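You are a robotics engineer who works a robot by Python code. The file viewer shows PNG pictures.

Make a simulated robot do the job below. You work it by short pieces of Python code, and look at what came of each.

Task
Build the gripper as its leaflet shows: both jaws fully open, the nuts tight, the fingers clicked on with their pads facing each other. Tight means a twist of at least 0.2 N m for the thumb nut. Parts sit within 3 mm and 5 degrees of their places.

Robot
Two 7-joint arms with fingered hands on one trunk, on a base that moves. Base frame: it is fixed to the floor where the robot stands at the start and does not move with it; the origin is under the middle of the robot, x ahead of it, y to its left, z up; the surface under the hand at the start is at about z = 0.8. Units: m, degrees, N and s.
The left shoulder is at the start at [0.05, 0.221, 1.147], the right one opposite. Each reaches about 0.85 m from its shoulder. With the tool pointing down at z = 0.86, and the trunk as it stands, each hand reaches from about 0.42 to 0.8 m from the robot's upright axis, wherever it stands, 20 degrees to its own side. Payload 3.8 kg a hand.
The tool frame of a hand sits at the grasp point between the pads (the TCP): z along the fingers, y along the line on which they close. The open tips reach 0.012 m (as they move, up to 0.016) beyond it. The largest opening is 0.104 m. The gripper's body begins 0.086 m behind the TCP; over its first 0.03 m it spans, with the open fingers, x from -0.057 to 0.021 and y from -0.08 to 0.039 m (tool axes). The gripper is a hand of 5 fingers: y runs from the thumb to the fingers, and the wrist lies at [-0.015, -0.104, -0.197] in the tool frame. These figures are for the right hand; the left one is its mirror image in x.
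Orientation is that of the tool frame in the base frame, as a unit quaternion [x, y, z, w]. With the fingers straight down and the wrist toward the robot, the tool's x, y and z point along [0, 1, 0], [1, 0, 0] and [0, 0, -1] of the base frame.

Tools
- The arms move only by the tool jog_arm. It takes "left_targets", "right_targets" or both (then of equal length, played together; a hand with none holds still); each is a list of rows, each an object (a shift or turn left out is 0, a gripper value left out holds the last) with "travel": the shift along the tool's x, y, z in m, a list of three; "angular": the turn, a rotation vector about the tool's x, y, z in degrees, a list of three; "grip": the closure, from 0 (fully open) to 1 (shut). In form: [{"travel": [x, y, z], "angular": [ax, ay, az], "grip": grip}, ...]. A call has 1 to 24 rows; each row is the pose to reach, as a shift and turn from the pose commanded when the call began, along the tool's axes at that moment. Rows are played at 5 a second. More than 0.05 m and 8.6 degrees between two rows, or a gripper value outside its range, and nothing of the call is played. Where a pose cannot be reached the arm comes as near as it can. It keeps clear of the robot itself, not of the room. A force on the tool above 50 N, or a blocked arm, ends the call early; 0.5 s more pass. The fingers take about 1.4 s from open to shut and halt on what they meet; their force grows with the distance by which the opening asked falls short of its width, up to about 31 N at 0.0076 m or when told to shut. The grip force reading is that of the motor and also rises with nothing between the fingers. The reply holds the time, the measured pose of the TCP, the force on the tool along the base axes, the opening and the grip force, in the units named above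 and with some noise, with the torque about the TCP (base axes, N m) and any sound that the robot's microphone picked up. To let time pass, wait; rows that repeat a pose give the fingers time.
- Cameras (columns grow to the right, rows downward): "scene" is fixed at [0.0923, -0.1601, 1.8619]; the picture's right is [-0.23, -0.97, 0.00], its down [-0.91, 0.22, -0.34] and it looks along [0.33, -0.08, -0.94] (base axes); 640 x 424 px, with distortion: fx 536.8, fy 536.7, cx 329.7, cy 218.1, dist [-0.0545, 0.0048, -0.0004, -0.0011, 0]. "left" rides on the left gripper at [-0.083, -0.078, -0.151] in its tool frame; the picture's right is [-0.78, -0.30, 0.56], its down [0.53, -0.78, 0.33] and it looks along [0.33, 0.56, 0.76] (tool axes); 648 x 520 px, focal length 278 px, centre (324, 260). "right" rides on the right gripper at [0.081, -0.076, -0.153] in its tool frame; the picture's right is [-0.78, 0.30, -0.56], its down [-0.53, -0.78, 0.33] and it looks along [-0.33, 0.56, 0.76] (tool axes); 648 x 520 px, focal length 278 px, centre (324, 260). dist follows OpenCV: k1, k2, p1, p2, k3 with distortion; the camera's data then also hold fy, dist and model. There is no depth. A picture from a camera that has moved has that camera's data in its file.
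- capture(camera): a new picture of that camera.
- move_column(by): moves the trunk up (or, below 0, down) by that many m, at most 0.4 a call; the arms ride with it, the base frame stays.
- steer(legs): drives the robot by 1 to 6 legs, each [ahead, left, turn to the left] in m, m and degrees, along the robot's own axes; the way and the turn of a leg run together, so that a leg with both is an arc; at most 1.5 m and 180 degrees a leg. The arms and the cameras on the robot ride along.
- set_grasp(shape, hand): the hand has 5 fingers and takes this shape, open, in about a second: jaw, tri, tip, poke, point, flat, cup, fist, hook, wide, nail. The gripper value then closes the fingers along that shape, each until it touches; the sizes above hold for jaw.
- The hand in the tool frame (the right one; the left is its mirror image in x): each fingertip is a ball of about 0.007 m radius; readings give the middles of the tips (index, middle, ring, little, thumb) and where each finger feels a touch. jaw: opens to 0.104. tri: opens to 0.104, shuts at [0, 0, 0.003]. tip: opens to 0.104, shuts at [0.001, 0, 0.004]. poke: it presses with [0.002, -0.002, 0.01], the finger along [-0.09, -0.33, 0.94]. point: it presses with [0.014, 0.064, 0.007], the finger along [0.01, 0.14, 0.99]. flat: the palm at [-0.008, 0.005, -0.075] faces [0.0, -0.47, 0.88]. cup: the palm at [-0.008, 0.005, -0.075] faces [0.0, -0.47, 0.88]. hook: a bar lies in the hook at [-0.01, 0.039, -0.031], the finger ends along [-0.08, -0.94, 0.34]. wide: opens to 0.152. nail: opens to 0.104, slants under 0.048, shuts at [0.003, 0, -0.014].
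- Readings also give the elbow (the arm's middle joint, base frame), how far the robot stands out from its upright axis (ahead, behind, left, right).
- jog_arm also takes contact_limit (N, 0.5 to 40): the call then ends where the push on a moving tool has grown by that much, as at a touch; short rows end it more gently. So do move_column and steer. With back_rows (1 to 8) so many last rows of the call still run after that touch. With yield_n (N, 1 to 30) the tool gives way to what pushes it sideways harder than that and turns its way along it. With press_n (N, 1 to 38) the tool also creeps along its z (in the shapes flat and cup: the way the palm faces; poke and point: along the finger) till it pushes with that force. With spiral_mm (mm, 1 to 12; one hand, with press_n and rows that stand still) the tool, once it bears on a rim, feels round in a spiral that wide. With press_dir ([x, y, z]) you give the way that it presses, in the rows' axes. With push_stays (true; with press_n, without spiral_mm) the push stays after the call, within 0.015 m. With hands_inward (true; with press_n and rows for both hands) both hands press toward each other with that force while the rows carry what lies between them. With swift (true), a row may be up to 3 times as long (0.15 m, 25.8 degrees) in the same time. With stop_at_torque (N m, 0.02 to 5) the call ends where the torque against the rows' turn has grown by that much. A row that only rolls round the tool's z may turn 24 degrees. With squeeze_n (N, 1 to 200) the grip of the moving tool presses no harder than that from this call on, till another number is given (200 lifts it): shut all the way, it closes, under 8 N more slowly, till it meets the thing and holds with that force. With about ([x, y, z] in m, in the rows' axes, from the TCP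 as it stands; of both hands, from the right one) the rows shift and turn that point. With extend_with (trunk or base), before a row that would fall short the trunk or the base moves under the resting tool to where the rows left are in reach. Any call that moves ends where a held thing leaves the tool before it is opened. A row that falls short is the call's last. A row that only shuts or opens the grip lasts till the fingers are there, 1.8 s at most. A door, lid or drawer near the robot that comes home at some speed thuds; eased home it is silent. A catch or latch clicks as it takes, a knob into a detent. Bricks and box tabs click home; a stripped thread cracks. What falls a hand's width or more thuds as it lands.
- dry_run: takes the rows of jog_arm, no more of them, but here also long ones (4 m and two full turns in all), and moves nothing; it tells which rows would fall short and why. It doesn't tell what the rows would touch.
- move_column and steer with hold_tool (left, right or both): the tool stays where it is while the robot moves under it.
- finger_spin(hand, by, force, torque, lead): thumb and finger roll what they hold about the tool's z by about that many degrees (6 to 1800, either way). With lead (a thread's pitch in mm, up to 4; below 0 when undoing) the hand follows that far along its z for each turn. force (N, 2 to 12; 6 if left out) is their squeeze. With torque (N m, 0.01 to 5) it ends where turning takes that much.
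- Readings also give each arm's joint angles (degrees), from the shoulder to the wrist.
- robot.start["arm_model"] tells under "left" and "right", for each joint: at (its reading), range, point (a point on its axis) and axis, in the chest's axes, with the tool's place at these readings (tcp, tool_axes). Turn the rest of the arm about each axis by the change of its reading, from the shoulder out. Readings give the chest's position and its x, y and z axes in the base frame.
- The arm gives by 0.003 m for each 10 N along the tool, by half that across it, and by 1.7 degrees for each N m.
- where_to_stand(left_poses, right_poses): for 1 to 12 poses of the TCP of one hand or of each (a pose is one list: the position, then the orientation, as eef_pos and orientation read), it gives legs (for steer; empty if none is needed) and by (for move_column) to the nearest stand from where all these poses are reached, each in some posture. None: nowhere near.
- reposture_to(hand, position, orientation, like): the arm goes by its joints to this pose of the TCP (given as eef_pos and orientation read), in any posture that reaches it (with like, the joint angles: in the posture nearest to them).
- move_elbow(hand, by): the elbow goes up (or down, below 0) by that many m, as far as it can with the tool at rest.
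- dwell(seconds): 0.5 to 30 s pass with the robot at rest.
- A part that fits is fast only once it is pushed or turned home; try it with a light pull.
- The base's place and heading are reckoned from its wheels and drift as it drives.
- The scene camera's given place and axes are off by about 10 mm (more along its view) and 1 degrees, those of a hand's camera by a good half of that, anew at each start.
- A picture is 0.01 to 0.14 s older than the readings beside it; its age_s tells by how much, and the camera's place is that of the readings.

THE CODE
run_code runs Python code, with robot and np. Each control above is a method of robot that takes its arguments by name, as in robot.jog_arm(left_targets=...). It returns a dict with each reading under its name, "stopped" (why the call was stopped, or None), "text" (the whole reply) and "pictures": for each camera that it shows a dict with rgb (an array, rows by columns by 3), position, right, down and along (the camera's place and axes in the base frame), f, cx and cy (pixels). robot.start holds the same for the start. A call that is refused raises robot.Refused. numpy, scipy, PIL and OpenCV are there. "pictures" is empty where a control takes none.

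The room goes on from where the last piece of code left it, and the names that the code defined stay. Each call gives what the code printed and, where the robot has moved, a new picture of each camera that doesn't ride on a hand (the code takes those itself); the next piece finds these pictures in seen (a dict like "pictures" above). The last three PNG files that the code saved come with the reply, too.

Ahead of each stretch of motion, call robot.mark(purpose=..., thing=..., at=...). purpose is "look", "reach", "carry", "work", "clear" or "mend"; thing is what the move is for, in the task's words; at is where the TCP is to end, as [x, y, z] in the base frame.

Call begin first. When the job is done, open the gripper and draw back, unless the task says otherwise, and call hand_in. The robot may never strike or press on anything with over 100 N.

Request:
begin()

```text
The code runs in /workdir/runs/start0.
time_s: 0.0
left_eef_pos: [0.5063, 0.2311, 1.0126]
left_orientation: [0.708, 0.707, 0.0, 0.001]
left_wrist_force: [0.6, 0.2, -0.2]
left_torque: [-0.01, -0.01, 0.03]
left_width: 0.1038
left_grip_force: 0.1
left_shape: jaw
left_fingertips: [[-0.0054, 0.0581, 0.0029], [0.0106, 0.0593, 0.0039], [0.0283, 0.06, 0.0004], [0.0425, 0.0568, -0.0183], [0.0009, -0.0585, 0.0023]]
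left_joint angles: [44.3, 28.7, -9.2, 120.9, 30.5, -111.8, 23.3]
left_elbow: [0.2252, 0.3565, 0.9548]
right_eef_pos: [0.4742, -0.1939, 1.0476]
right_orientation: [0.707, 0.707, 0.0, 0.0]
right_wrist_force: [0.3, -0.2, 0.3]
right_torque: [0.0, 0.01, 0.0]
right_width: 0.1038
right_grip_force: 0.0
right_shape: jaw
right_fingertips: [[0.0064, 0.058, 0.002], [-0.0101, 0.0594, 0.0045], [-0.028, 0.0589, -0.0005], [-0.0428, 0.0568, -0.0191], [0.0002, -0.0588, 0.0019]]
right_joint angles: [54.1, 36.8, -20.1, 126.3, 42.2, -115.0, 39.5]
right_elbow: [0.243, -0.3857, 0.9996]
trunk travel left (down, up): [-0.225, 0.231]
robot x, y, heading: [-0.0011, -0.0017, -0.1]
stands out: [0.583, 0.316, 0.429, 0.464]
chest position: [0.0107, -0.0016, 1.1513]
chest axes: [[0.99, 0.0, -0.1411], [0.0, 1.0, 0.0], [0.1411, 0.0, 0.99]]
at 0 s; pictures: scene
```

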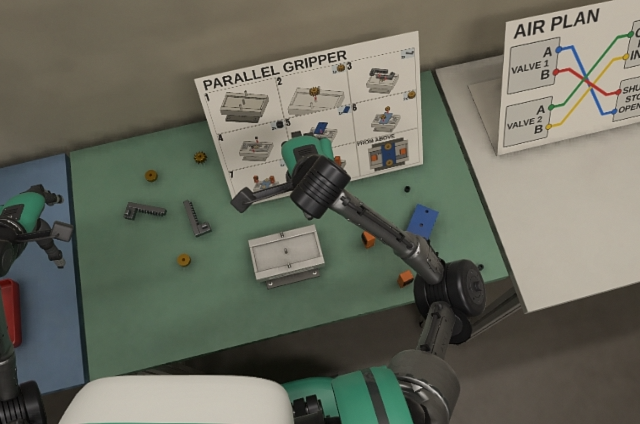

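```python
from PIL import Image
import numpy as np, cv2, os
print(robot.start.keys())
def save(p, name, scale=1, crop=None):
    im = Image.fromarray(p['rgb'] if isinstance(p, dict) else p)
    if crop: im = im.crop(crop)
    if scale!=1: im = im.resize((int(im.width*scale), int(im.height*scale)), Image.LANCZOS)
    im.save(name)
r = robot.capture(camera='right'); print(r.keys()); print(r['text'])
pr = r['pictures']['right']
pl = robot.capture(camera='left')['pictures']['left']
ps = robot.capture(camera='scene')['pictures']['scene']
print({k:v for k,v in ps.items() if k!='rgb'})
save(pr,'r.png',2); save(pl,'l.png',2); save(ps,'s.png',4,(180,20,440,210))
print(robot.start['arm_model'])
```

```text
dict_keys(['stopped', 'text', 'time_s', 'left_eef_pos', 'left_orientation', 'left_wrist_force', 'left_torque', 'left_width', 'left_grip_force', 'left_shape', 'left_fingertips', 'left_joint angles', 'left_elbow', 'right_eef_pos', 'right_orientation', 'right_wrist_force', 'right_torque', 'right_width', 'right_grip_force', 'right_shape', 'right_fingertips', 'right_joint angles', 'right_elbow', 'trunk travel left (down, up)', 'robot x, y, heading', 'stands out', 'chest position', 'chest axes', 'pictures', 'arm_model'])
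dict_keys(['stopped', 'text', 'taken', 'pictures'])
taken
{'position': array([ 0.0923, -0.1601,  1.8619]), 'right': array([-0.2327, -0.9725,  0.    ]), 'down': array([-0.9147,  0.2189, -0.3396]), 'along': array([ 0.3303, -0.079 , -0.9406]), 'f': 536.8, 'cx': 329.7, 'cy': 218.1, 'fy': 536.7, 'dist': array([-0.0545,  0.0048, -0.0004, -0.0011,  0.    ]), 'model': 'radial', 'age_s': 0.044}
{'left': {'at': [44.27, 28.67, -9.22, 120.87, 30.51, -111.83, 23.28], 'range': [[-66.0, 170.0], [-23.0, 147.0], [-147.0, 147.0], [2.0, 144.0], [-164.0, 164.0], [-115.0, 115.0], [-172.0, 172.0]], 'point': [[0.0397, 0.1521, 0.0002], [0.0397, 0.2211, 0.0002], [0.0933, 0.2631, -0.0548], [0.241, 0.3571, -0.1644], [0.3037, 0.3286, -0.0798], [0.3791, 0.2468, 0.1134], [0.4181, 0.2468, 0.0746]], 'axis': [[0.0, -1.0, 0.0], [0.7159, 0.0, 0.6982], [-0.6125, -0.4798, 0.6281], [0.2159, -0.866, -0.451], [-0.3384, 0.3669, -0.8665], [-0.2789, -0.9186, -0.28], [-0.7084, 0.0, 0.7058]], 'slides': [False, False, False, False, False, False, False], 'tcp': [0.5103, 0.2318, -0.0671], 'tool_axes': [[0.0, 1.0, 0.0], [0.99, 0.0, 0.141], [0.141, 0.0, -0.99]]}, 'right': {'at': [54.07, 36.79, -20.1, 126.32, 42.25, -115.03, 39.5], 'range': [[-66.0, 170.0], [-23.0, 147.0], [-147.0, 147.0], [2.0, 144.0], [-164.0, 164.0], [-115.0, 115.0], [-172.0, 172.0]], 'point': [[0.0397, -0.1521, 0.0002], [0.0397, -0.2211, 0.0002], [0.0965, -0.2736, -0.0409], [0.2503, -0.3879, -0.118], [0.2987, -0.3368, -0.0347], [0.3419, -0.2082, 0.1423], [0.3809, -0.2082, 0.1035]], 'axis': [[0.0, -1.0, 0.0], [-0.5866, 0.0, -0.8099], [0.6486, -0.5989, -0.4697], [-0.254, -0.752, 0.6082], [0.1939, 0.5765, 0.7938], [0.4491, -0.7715, 0.4506], [0.7083, 0.0, -0.706]], 'slides': [False, False, False, False, False, False, False], 'tcp': [0.4731, -0.1933, -0.0382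], 'tool_axes': [[-0.0001, 1.0, -0.0001], [0.99, 0.0001, 0.1408], [0.1408, -0.0001, -0.99]]}}
at 0 s; pictures: r.png, l.png, s.png
```

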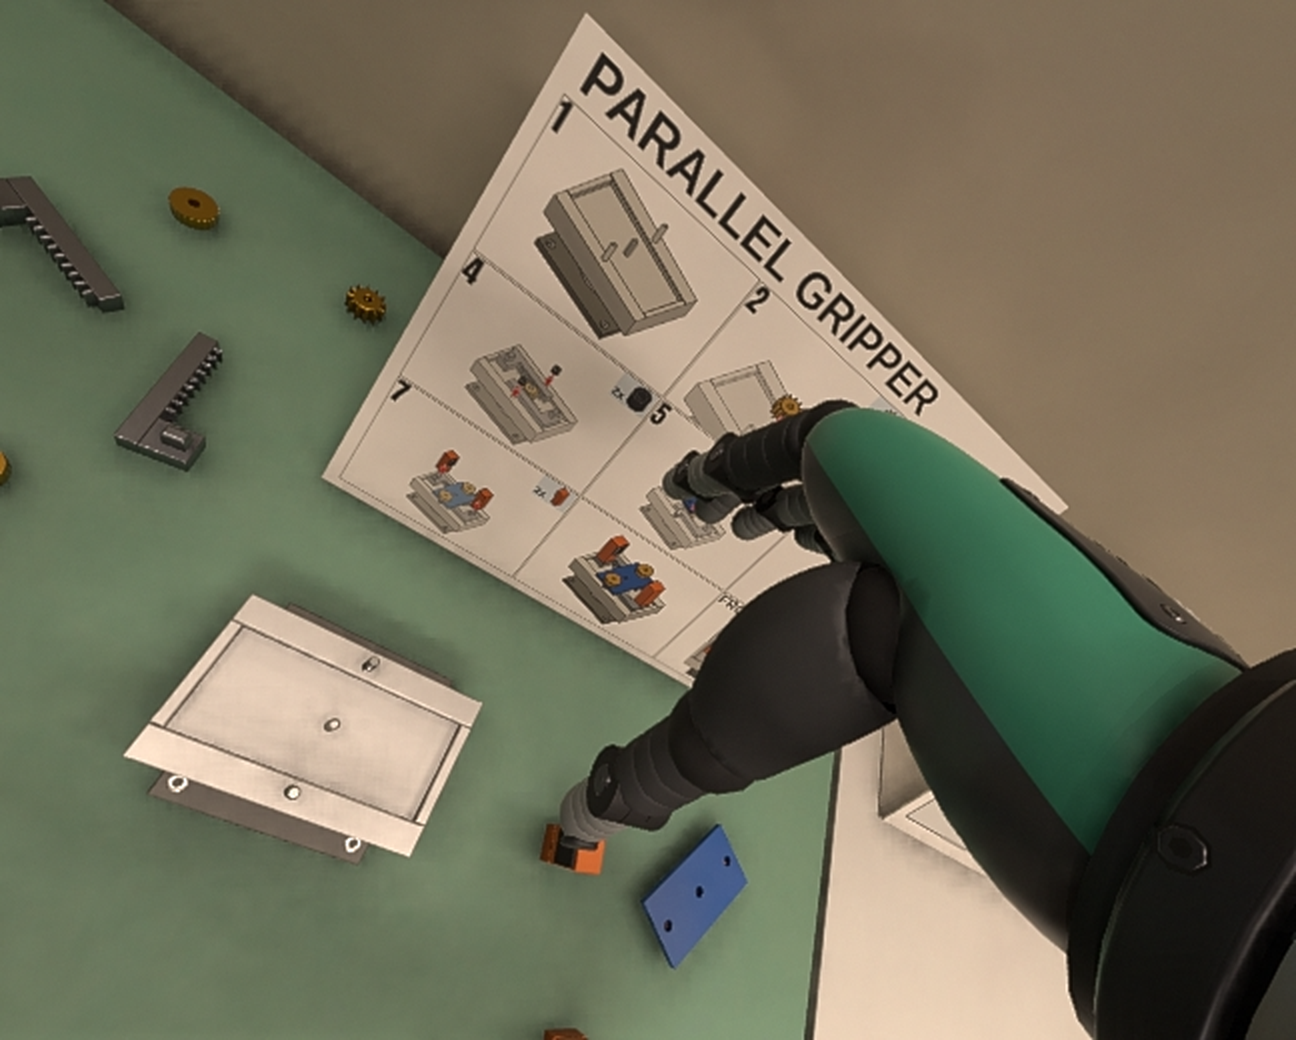

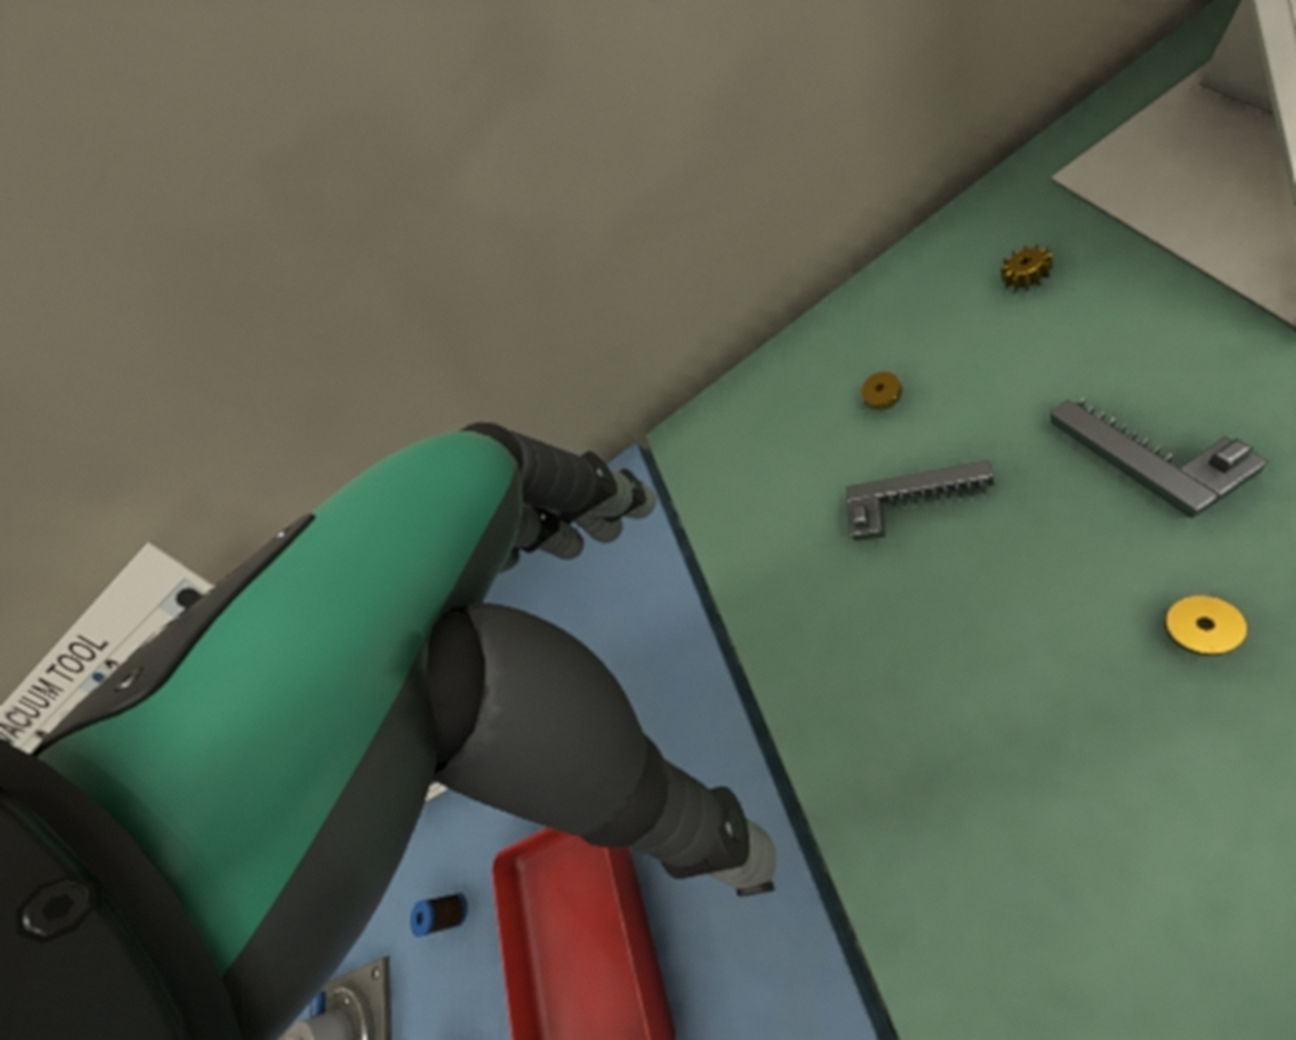

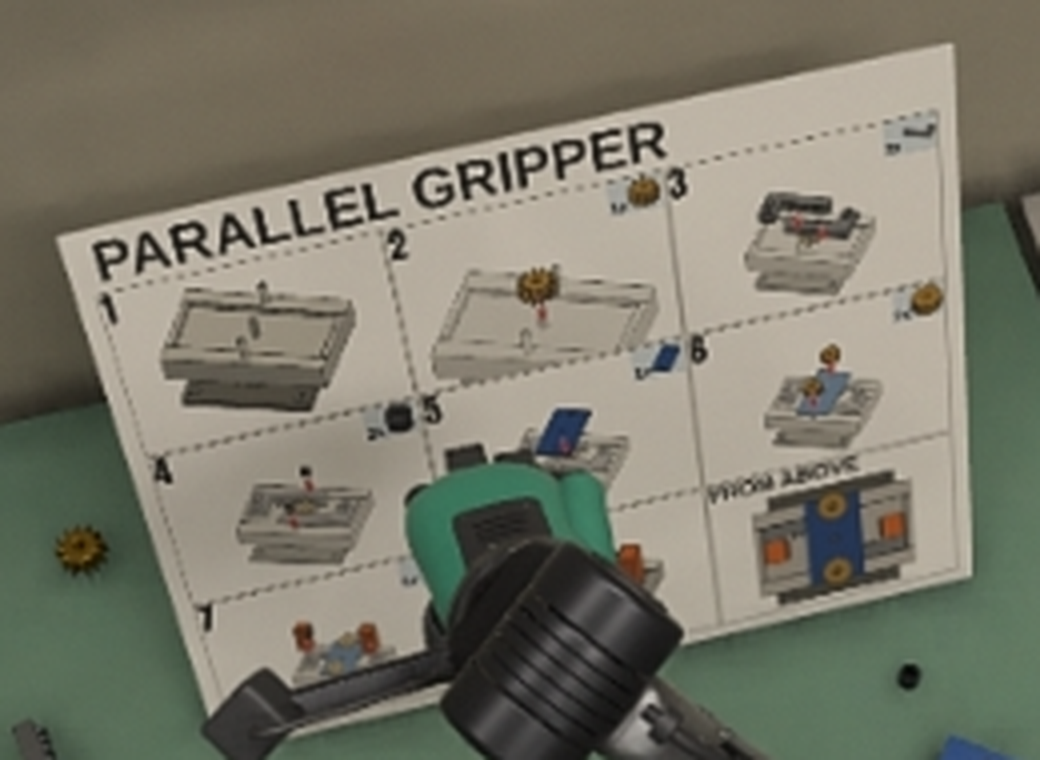

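```python
def cap(cam, n=1):
    ps=[robot.capture(camera=cam)['pictures'][cam] for _ in range(n)]
    p=dict(ps[0]); p['rgb']=np.clip(np.mean([q['rgb'].astype(float) for q in ps],0)+.5,0,255).astype(np.uint8)
    return p
pr=cap('right',8); ps=cap('scene',8); pl=cap('left',8)
P0={'r':pr,'s':ps,'l':pl}
print({k:v for k,v in pr.items() if k!='rgb'})
print({k:v for k,v in pl.items() if k!='rgb'})
save(pr,'a.png',7,(190,160,350,320))
save(ps,'b.png',9,(335,35,430,180))
save(ps,'c.png',4,(110,130,500,310))
```

```text
{'position': array([ 0.3973, -0.1114,  1.2002]), 'right': array([ 0.2963, -0.7751,  0.558 ]), 'down': array([-0.776 , -0.536 , -0.3324]), 'along': array([ 0.5569, -0.3345, -0.7603]), 'f': 278.2, 'cx': 324.0, 'cy': 260.0, 'age_s': 0.048}
{'position': array([0.4285, 0.1483, 1.1642]), 'right': array([-0.2964, -0.7753, -0.5577]), 'down': array([-0.7763,  0.5357, -0.3323]), 'along': array([ 0.5564,  0.3344, -0.7607]), 'f': 278.2, 'cx': 324.0, 'cy': 260.0, 'age_s': 0.043}
at 0 s; pictures: a.png, b.png, c.png
```

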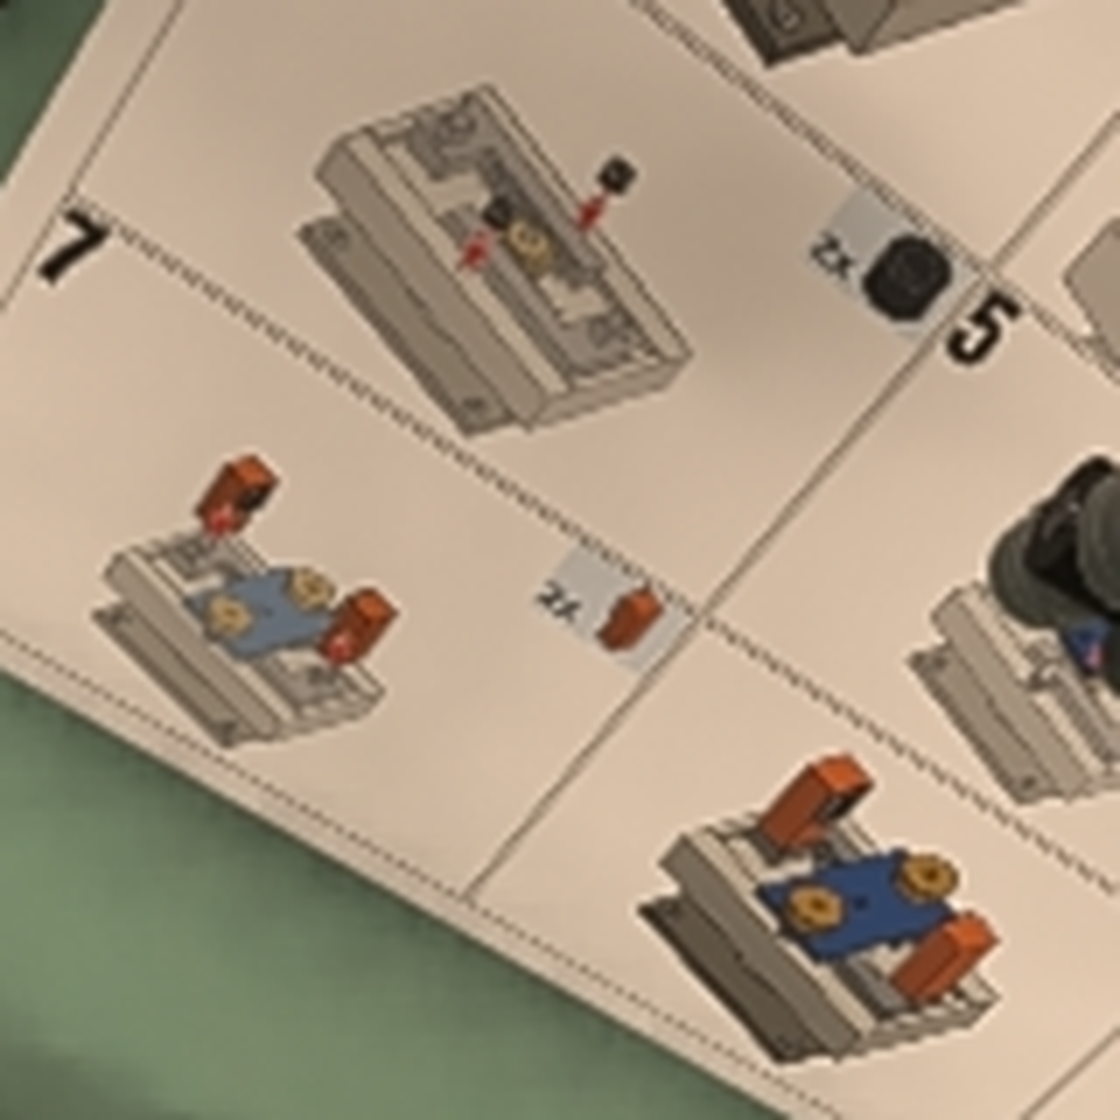

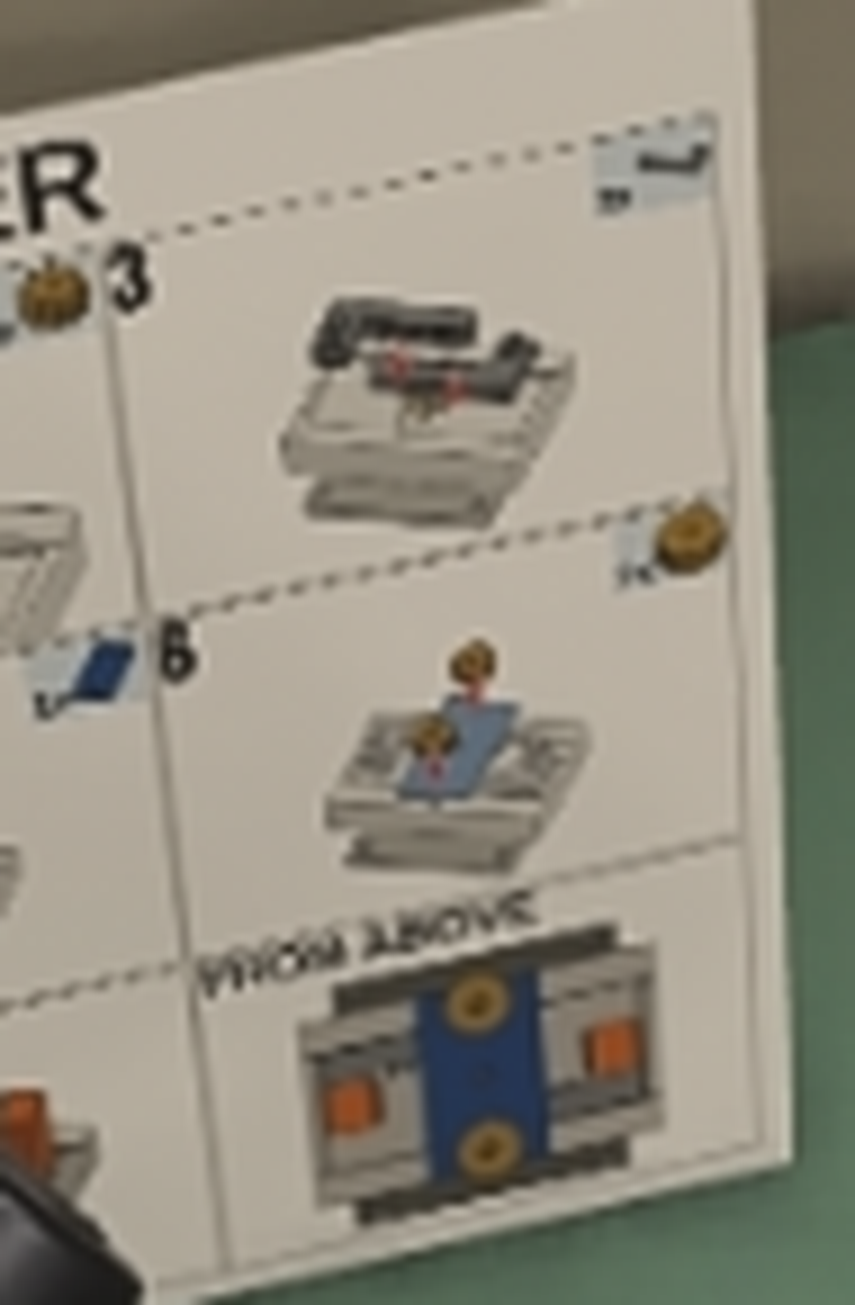

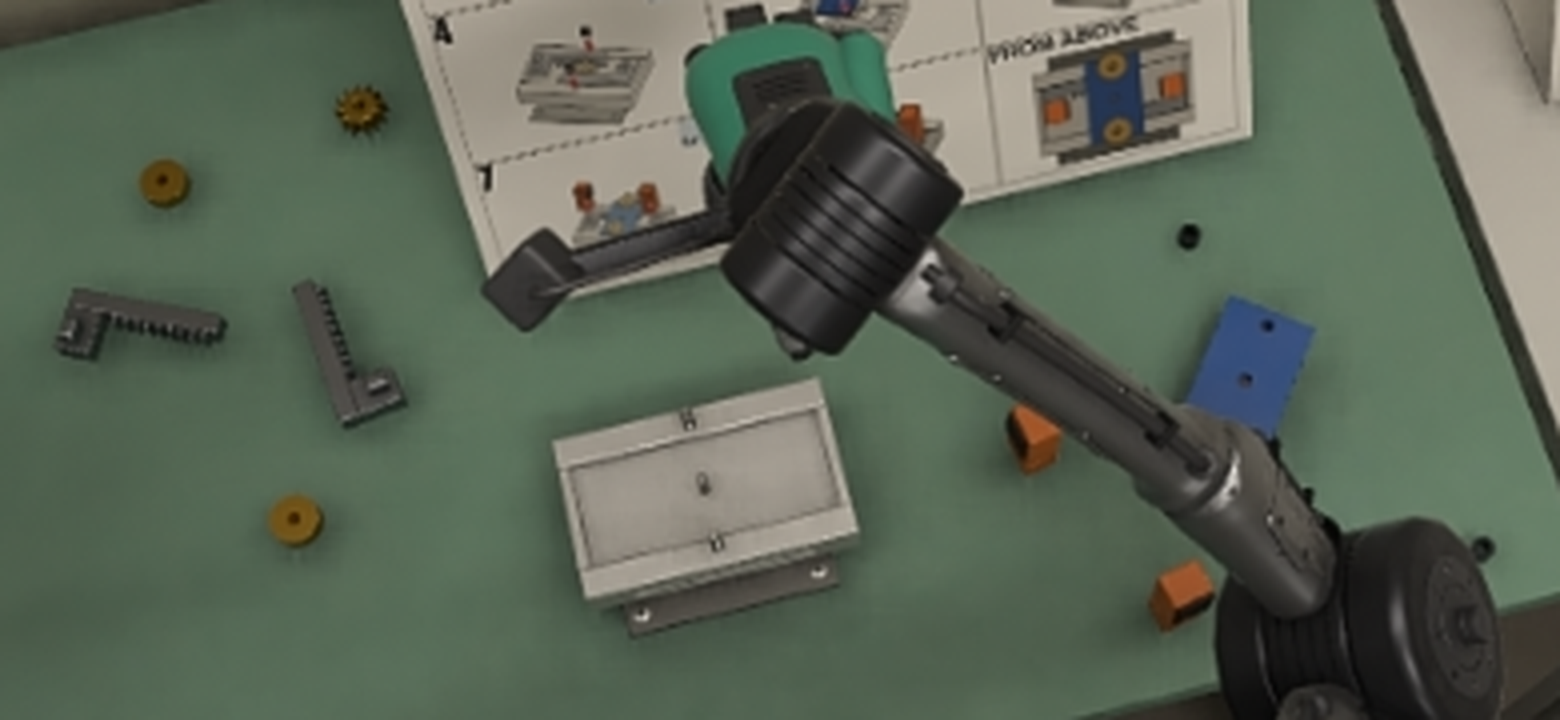

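```python
from scipy.spatial.transform import Rotation as Rot
from scipy.optimize import least_squares
np.set_printoptions(precision=4, suppress=True, linewidth=160)
def Rcam(p):
    R=np.array([p['right'],p['down'],p['along']]).T
    U,_,Vt=np.linalg.svd(R); return U@Vt
def proj(p,X):
    X=np.atleast_2d(X); c=(X-p['position'])@Rcam(p)
    x=c[:,0]/c[:,2]; y=c[:,1]/c[:,2]
    if p.get('dist') is not None:
        k1,k2,p1,p2,k3=p['dist']; r2=x*x+y*y; d=1+k1*r2+k2*r2**2+k3*r2**3
        x,y=x*d+2*p1*x*y+p2*(r2+2*x*x), y*d+p1*(r2+2*y*y)+2*p2*x*y
    return np.c_[p['f']*x+p['cx'], p.get('fy',p['f'])*y+p['cy']]
def ray(p,uv):
    K=np.array([[p['f'],0,p['cx']],[0,p.get('fy',p['f']),p['cy']],[0,0,1]])
    d=p.get('dist'); d=np.zeros(5) if d is None else np.array(d,float)
    n=cv2.undistortPoints(np.array(uv,float).reshape(-1,1,2),K,d).reshape(-1,2)
    v=np.c_[n,np.ones(len(n))]@Rcam(p).T
    return v/np.linalg.norm(v,axis=1,keepdims=True)
def onz(p,uv,z):
    v=ray(p,uv); t=(z-p['position'][2])/v[:,2]; o=p['position']+v*t[:,None]
    return o[0] if len(o)==1 else o
def tri(obs):
    A=np.zeros((3,3));b=np.zeros(3)
    for p,uv in obs:
        v=ray(p,uv)[0]; M=np.eye(3)-np.outer(v,v); A+=M; b+=M@p['position']
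    X=np.linalg.solve(A,b)
    return X,[ (proj(p,X)[0]-uv).round(1) for p,uv in obs]
def ortho(p,x0,x1,y0,y1,z,res=0.0002):
    # image: up=+x, left=+y
    xs=np.arange(x1,x0,-res); ys=np.arange(y1,y0,-res)
    X,Y=np.meshgrid(xs,ys,indexing='ij')
    uv=proj(p,np.c_[X.ravel(),Y.ravel(),np.full(X.size,z)]).reshape(X.shape+(2,)).astype(np.float32)
    return cv2.remap(p['rgb'],uv[...,0],uv[...,1],cv2.INTER_CUBIC)
def zoom(p,box,s,step=10):
    x0,y0,x1,y1=box
    M=np.array([[1/s,0,x0],[0,1/s,y0]])   # zoom px (i,j) -> orig (x0+i/s, y0+j/s)
    im=cv2.warpAffine(p['rgb'],M,(int((x1-x0)*s),int((y1-y0)*s)),flags=cv2.INTER_CUBIC|cv2.WARP_INVERSE_MAP)
    im=im.copy()
    for u in range(int(np.ceil(x0/step)*step),int(x1),step):
        i=int((u-x0)*s); cv2.line(im,(i,0),(i,8),(255,255,0),1); cv2.putText(im,str(u),(i-12,20),cv2.FONT_HERSHEY_SIMPLEX,.4,(255,255,0),1)
    for v in range(int(np.ceil(y0/step)*step),int(y1),step):
        j=int((v-y0)*s); cv2.line(im,(0,j),(8,j),(255,255,0),1); cv2.putText(im,str(v),(10,j+4),cv2.FONT_HERSHEY_SIMPLEX,.4,(255,255,0),1)
    return im
def sv(im,name): Image.fromarray(im).save(name)
sv(zoom(pr,(50,285,260,445),6),'a.png')
sv(zoom(ps,(235,215,335,300),12),'b.png')
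sv(zoom(pr,(0,75,210,250),6),'c.png')
```

```text
at 0 s; pictures: a.png, b.png, c.png
```

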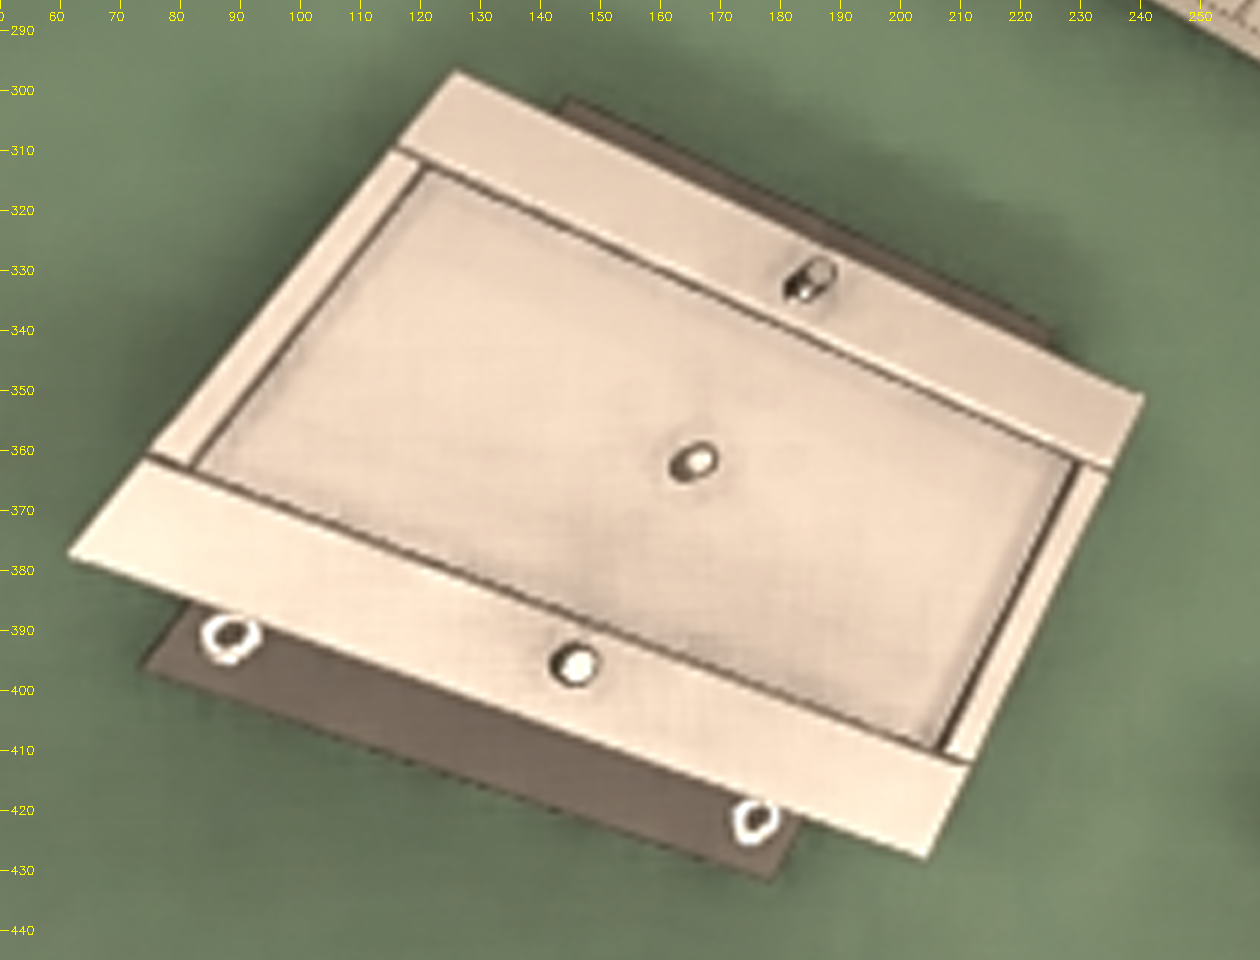

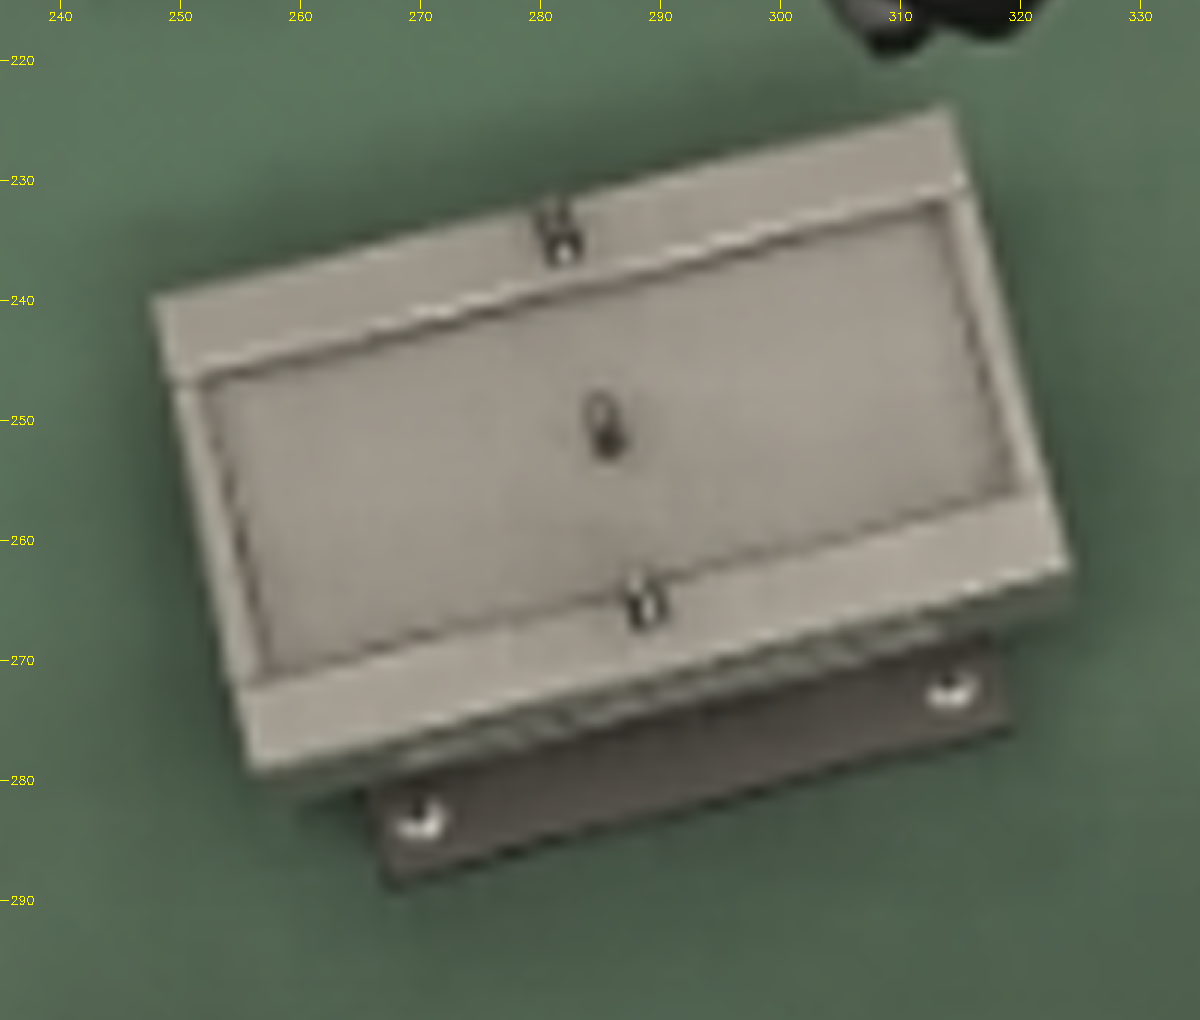

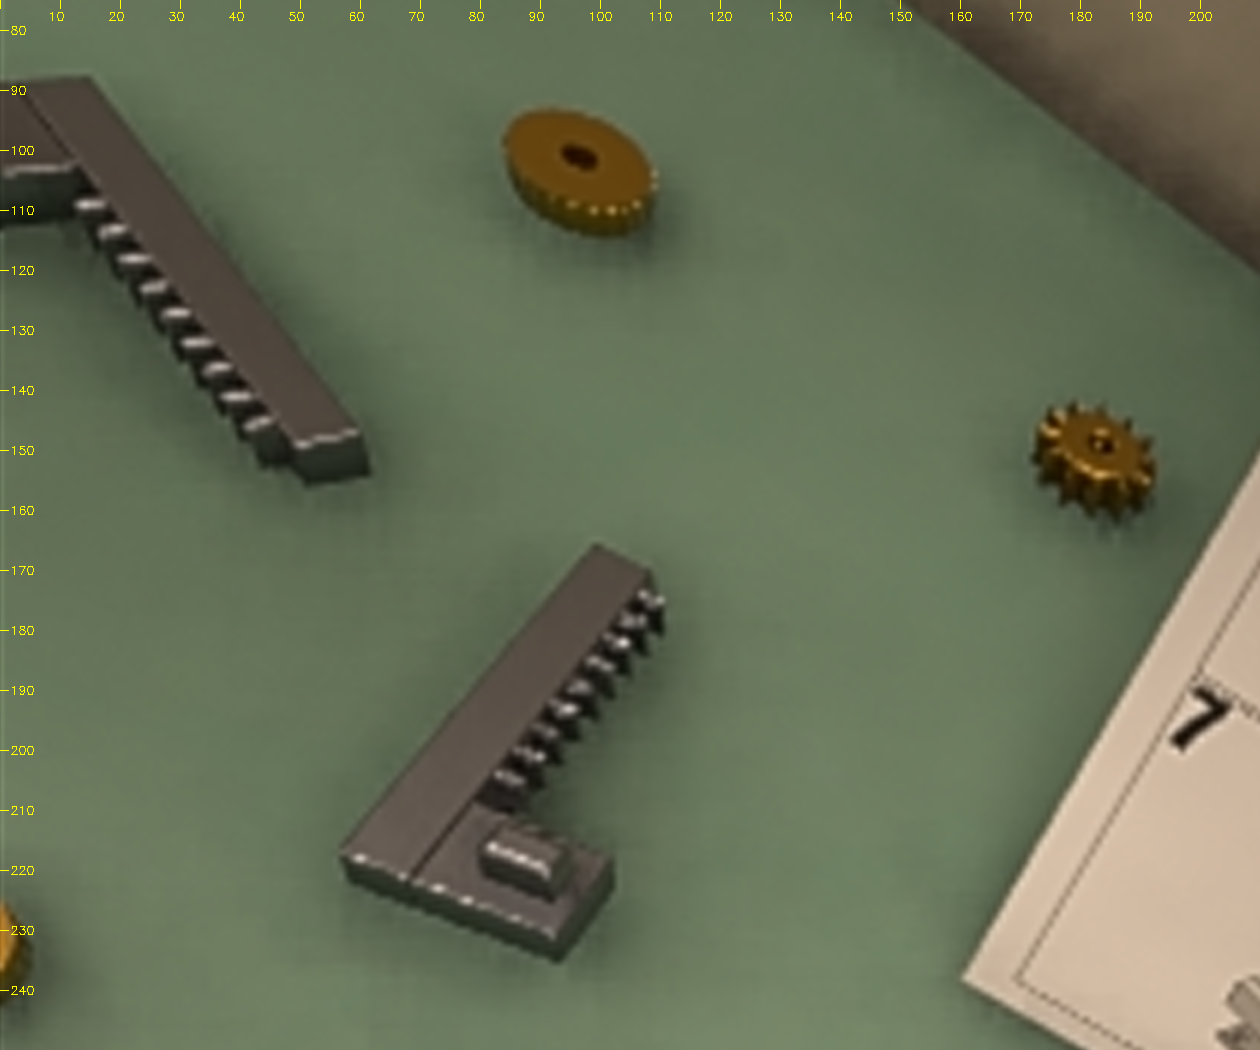

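```python
sv(zoom(pl,(410,105,648,340),5),'a.png')
sv(zoom(ps,(115,140,225,275),9),'b.png')
sv(zoom(pr,(255,395,395,520),8),'c.png')
```

```text
at 0 s; pictures: a.png, b.png, c.png
```

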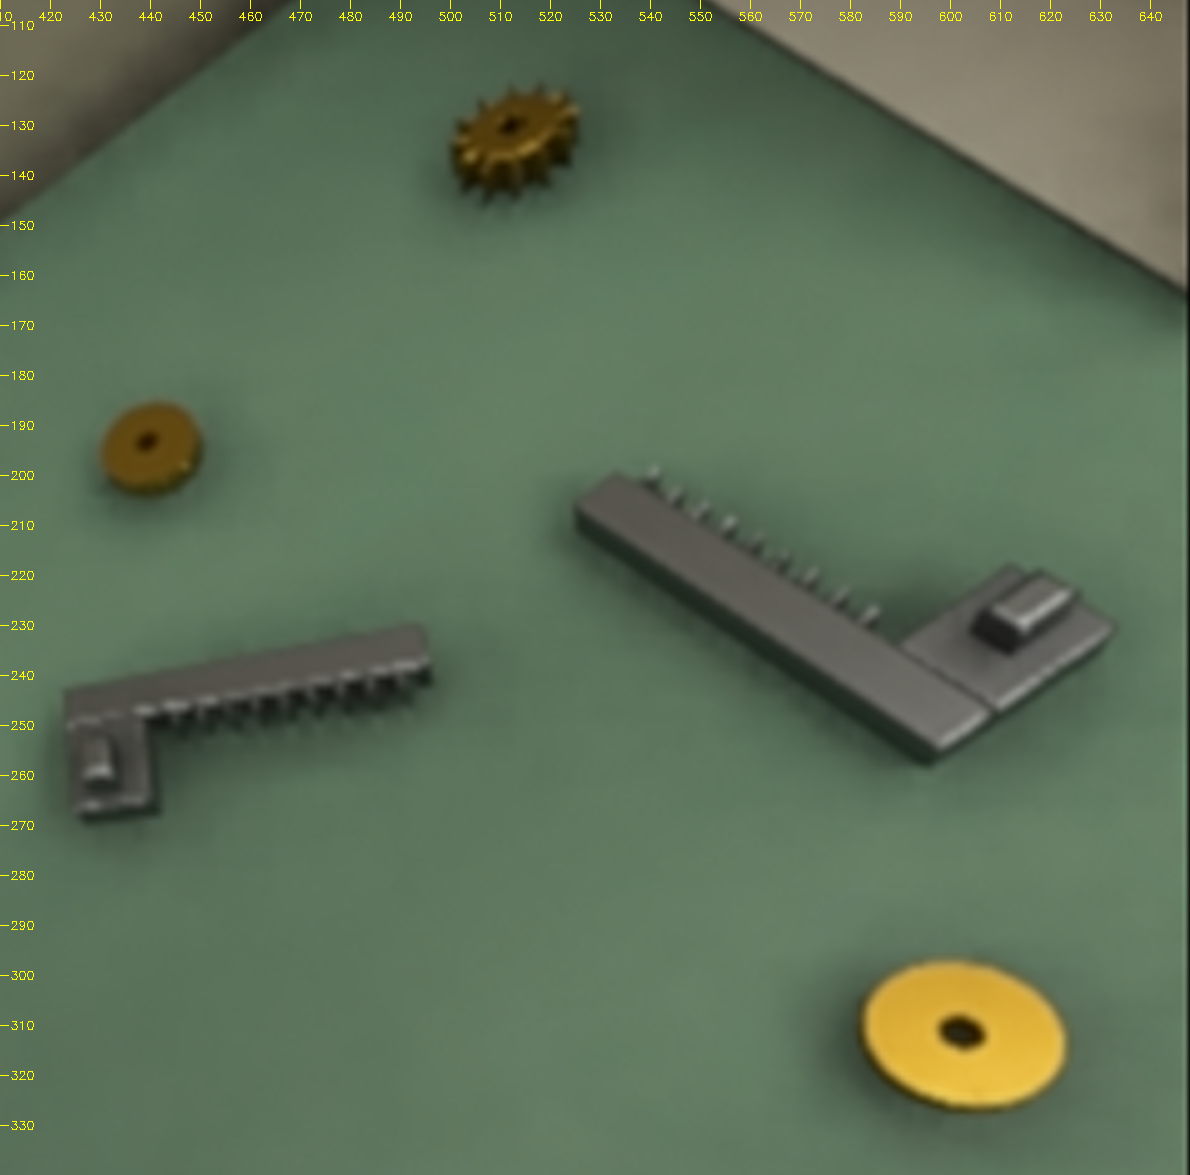

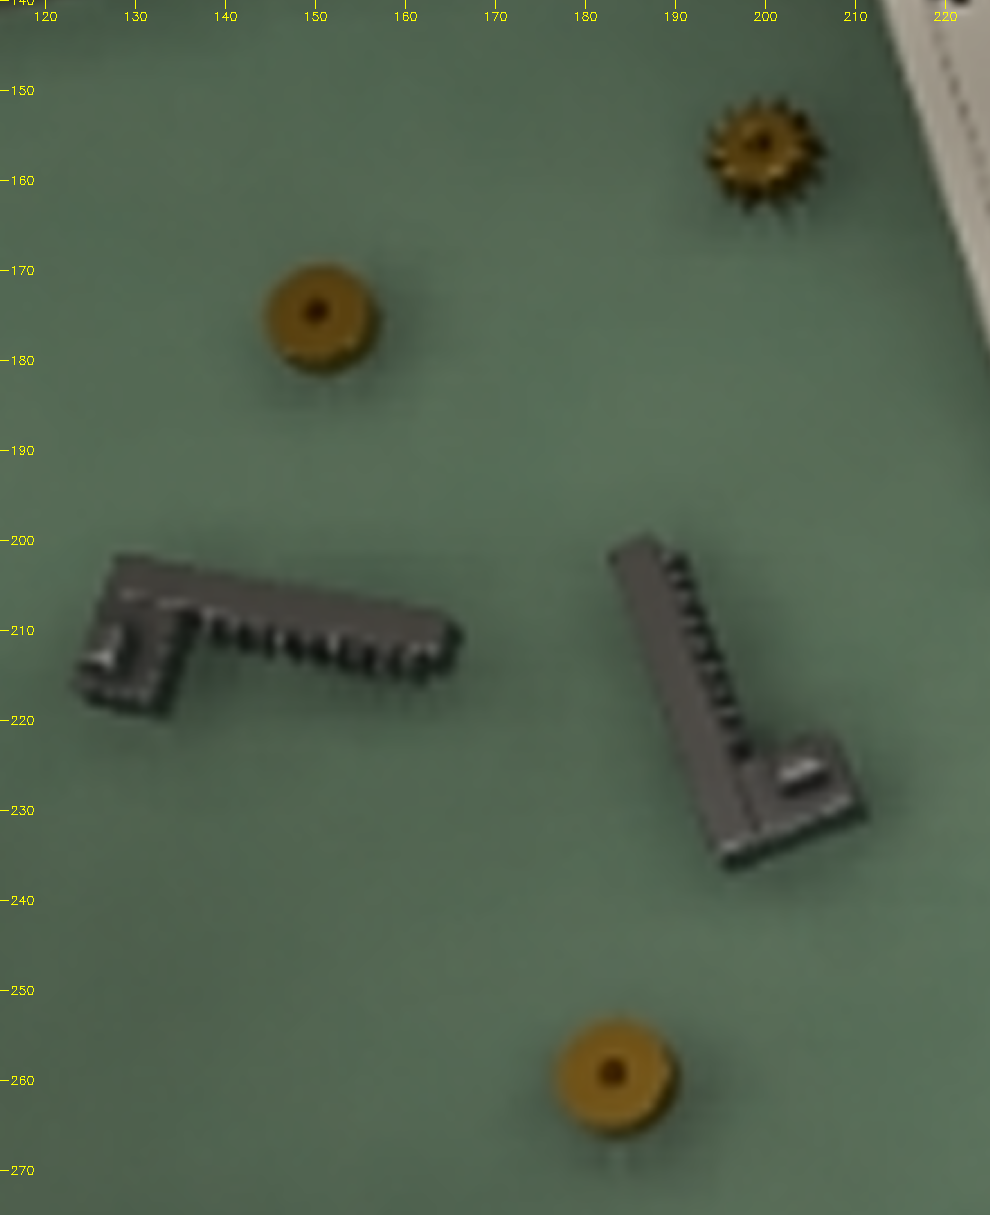

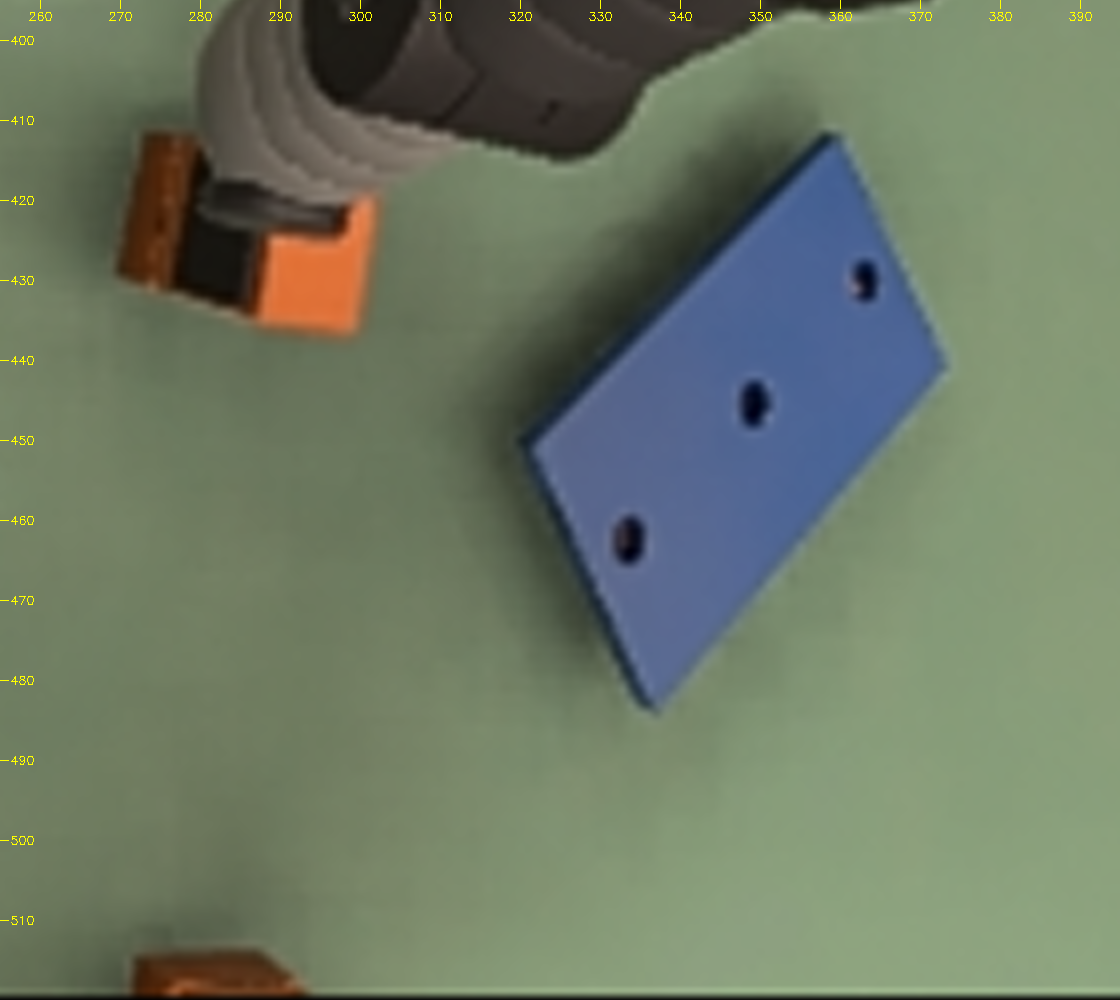

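```python
PICS={'r0':(pr,'right'),'l0':(pl,'left'),'s0':(ps,'scene')}
OBS=[]
def ob(pic,**kw):
    for k,v in kw.items():
        OBS[:]=[o for o in OBS if not(o[0]==pic and o[1]==k)]
        OBS.append((pic,k,np.array(v[:2],float),v[2] if len(v)>2 else 0.5))
ob('r0',FL=(126.2,296.7),FR=(240.8,351),NR=(204.7,428.3),NL=(61.2,377.2),post=(166.7,361.5),boltL=(88.5,390.7),boltR=(176.2,421.3),
   gear=(183.5,148.8),nutF=(96.5,101),Btail=(99.5,165.5),Bhead=(56.7,217.2),Bin=(92.7,231.7),Ahead=(15.3,87.7),Atail=(60,146.5),covF=(363,430),covM=(349.3,445.5))
ob('s0',FL=(247.7,239.8),FR=(314.2,223.8),NR=(324.3,262.2),NL=(255.9,279.3),post=(285.1,249),boltL=(270,282.7),boltR=(314.2,272),
   gear=(199.7,155.9),nutF=(150.1,174.6),nutN=(183.1,259.2),Btail=(182.7,201.2),Bhead=(195.2,235.8),Bin=(210.8,228.9),Ahead=(128,201.3),Atail=(165.2,207.9),covF=(426.6,211.1),covM=(420.9,224.4))
ob('l0',gear=(512.4,130),nutF=(439.6,193.2),nutN=(602.2,311.4),Btail=(525,205.6),Bhead=(597,256.2),Bin=(633.4,230.4),Ahead=(422.6,243),Atail=(494.4,229.8))
CAL={'right':np.zeros(6),'left':np.zeros(6),'scene':np.zeros(6)}
def corr(p,cam,c=None):
    c=CAL[cam] if c is None else c
    R=Rcam(p); q=dict(p); R2=R@Rot.from_rotvec(c[3:]).as_matrix()
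    q['position']=p['position']+R@c[:3]; q['right'],q['down'],q['along']=R2.T
    return q
PTS={}
EXTRA=[]   # functions (pts, cal)-> residual list
def bundle(verbose=True):
    names=sorted({o[1] for o in OBS}); cams=['right','left','scene']
    for n in names:
        if n not in PTS:
            oo=[(corr(*PICS[o[0]]),o[2]) for o in OBS if o[1]==n]
            PTS[n]=tri(oo)[0] if len(oo)>1 else onz(oo[0][0],oo[0][1],0.81)
    x0=np.r_[np.concatenate([CAL[c] for c in cams]),np.concatenate([PTS[n] for n in names])]
    def un(x): return {c:x[6*i:6*i+6] for i,c in enumerate(cams)},{n:x[18+3*i:21+3*i] for i,n in enumerate(names)}
    bypic={}
    for o in OBS: bypic.setdefault(o[0],[]).append(o)
    def res(x):
        cal,pts=un(x); r=[]
        for k,oo in bypic.items():
            p,c=PICS[k]; q=corr(p,c,cal[c])
            r.append(((proj(q,np.array([pts[o[1]] for o in oo]))-np.array([o[2] for o in oo]))/np.array([o[3] for o in oo])[:,None]).ravel())
        for c in cams:
            s=np.array([.007,.007,.014,.012,.012,.012]) if c=='scene' else np.array([.004,.004,.006,.007,.007,.007])
            r.append(cal[c]/s)
        for f in EXTRA: r.append(np.atleast_1d(f(pts,cal)))
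        return np.concatenate(r)
    s=least_squares(res,x0,x_scale=0.001,loss='soft_l1',f_scale=2)
    cal,pts=un(s.x); CAL.update(cal); PTS.update(pts)
    cov=np.linalg.pinv(s.jac.T@s.jac); sd=np.sqrt(np.diag(cov))
    if verbose:
        for i,c in enumerate(cams): print(c,CAL[c][:3]*1000,np.degrees(CAL[c][3:]),'sd',(sd[6*i:6*i+3]*1000).round(1),np.degrees(sd[6*i+3:6*i+6]).round(2))
        for i,n in enumerate(names): print(n,PTS[n],(sd[18+3*i:21+3*i]*1000).round(1))
        for o in OBS:
            e=proj(corr(*PICS[o[0]]),PTS[o[1]])[0]-o[2]
            if np.linalg.norm(e)>2*o[3]: print('res',o[0],o[1],e)
        print('cost',s.cost)
def flat(*ns,s=0.0003): 
    return lambda pts,cal: np.array([(pts[n][2]-pts[ns[0]][2])/s for n in ns[1:]])
EXTRA[:]=[flat('FL','FR','NR','NL'),flat('Btail','Bhead','Bin','Ahead','Atail'),flat('nutF','nutN'),flat('covF','covM'),flat('boltL','boltR')]
bundle()
for a,b in [('FL','FR'),('NL','NR'),('FL','NL'),('FR','NR'),('Btail','Bhead'),('Atail','Ahead'),('Bhead','Bin'),('covF','covM')]: print(a,b,np.linalg.norm(PTS[a]-PTS[b]),np.degrees(np.arctan2(*(PTS[b]-PTS[a])[[1,0]])))
```

```text
right [-0.9466  5.7339 -2.1166] [-0.3903 -0.0545 -0.2232] sd [3.2 3.8 4.4] [0.35 0.31 0.29]
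left [-3.0746 -2.3974  2.5372] [-0.1058 -0.1335 -0.2062] sd [3.8 3.5 4.7] [0.32 0.38 0.32]
scene [-1.1178 -3.1091  6.5707] [ 0.6687 -0.4453  0.5116] sd [ 5.7  5.9 11.7] [0.34 0.33 0.3 ]
Ahead [0.6163 0.1609 0.8203] [5.8 4.6 8.1]
Atail [0.5817 0.0872 0.8205] [5.4 3.9 8.1]
Bhead [0.5071 0.0354 0.8202] [4.6 3.6 8. ]
Bin [0.5127 0.0011 0.8204] [4.6 3.5 8. ]
Btail [0.5883 0.0478 0.8204] [5.4 3.7 8. ]
FL [ 0.4587 -0.0725  0.8556] [4.3 3.6 8.1]
FR [ 0.4599 -0.2065  0.8556] [4.5 4.7 8.1]
NL [ 0.3769 -0.0728  0.8556] [4.  3.6 8.1]
NR [ 0.3776 -0.2077  0.8556] [4.1 4.7 8.1]
boltL [ 0.3728 -0.0953  0.8207] [4.1 3.8 8.7]
boltR [ 0.3733 -0.1851  0.8206] [4.2 4.5 8.7]
covF [ 0.4407 -0.4383  0.8284] [4.9 8.1 9.1]
covM [ 0.4152 -0.4187  0.8284] [4.7 7.8 9.1]
gear [ 0.6848 -0.0026  0.8214] [6.7 3.7 8.3]
nutF [0.6667 0.1075 0.8207] [6.5 4.1 8.2]
nutN [0.4624 0.0653 0.8207] [4.3 3.7 8.2]
post [ 0.4184 -0.1396  0.868 ] [4.1 4.  8.8]
cost 11.152189659014041
FL FR 0.13405863213929928 -89.4543290629502
NL NR 0.13493220134514392 -89.70275482606078
FL NL 0.08175059616125467 -179.78534245567522
FR NR 0.08233524962112845 -179.1759706364439
Btail Bhead 0.08214393281687905 -171.31354578594843
Atail Ahead 0.08136112191162845 64.84617030882441
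Bhead Bin 0.034669434504725934 -80.77581642393469
covF covM 0.032149991873273644 142.49764542888585
at 0 s; pictures: none, as the robot has not moved
```

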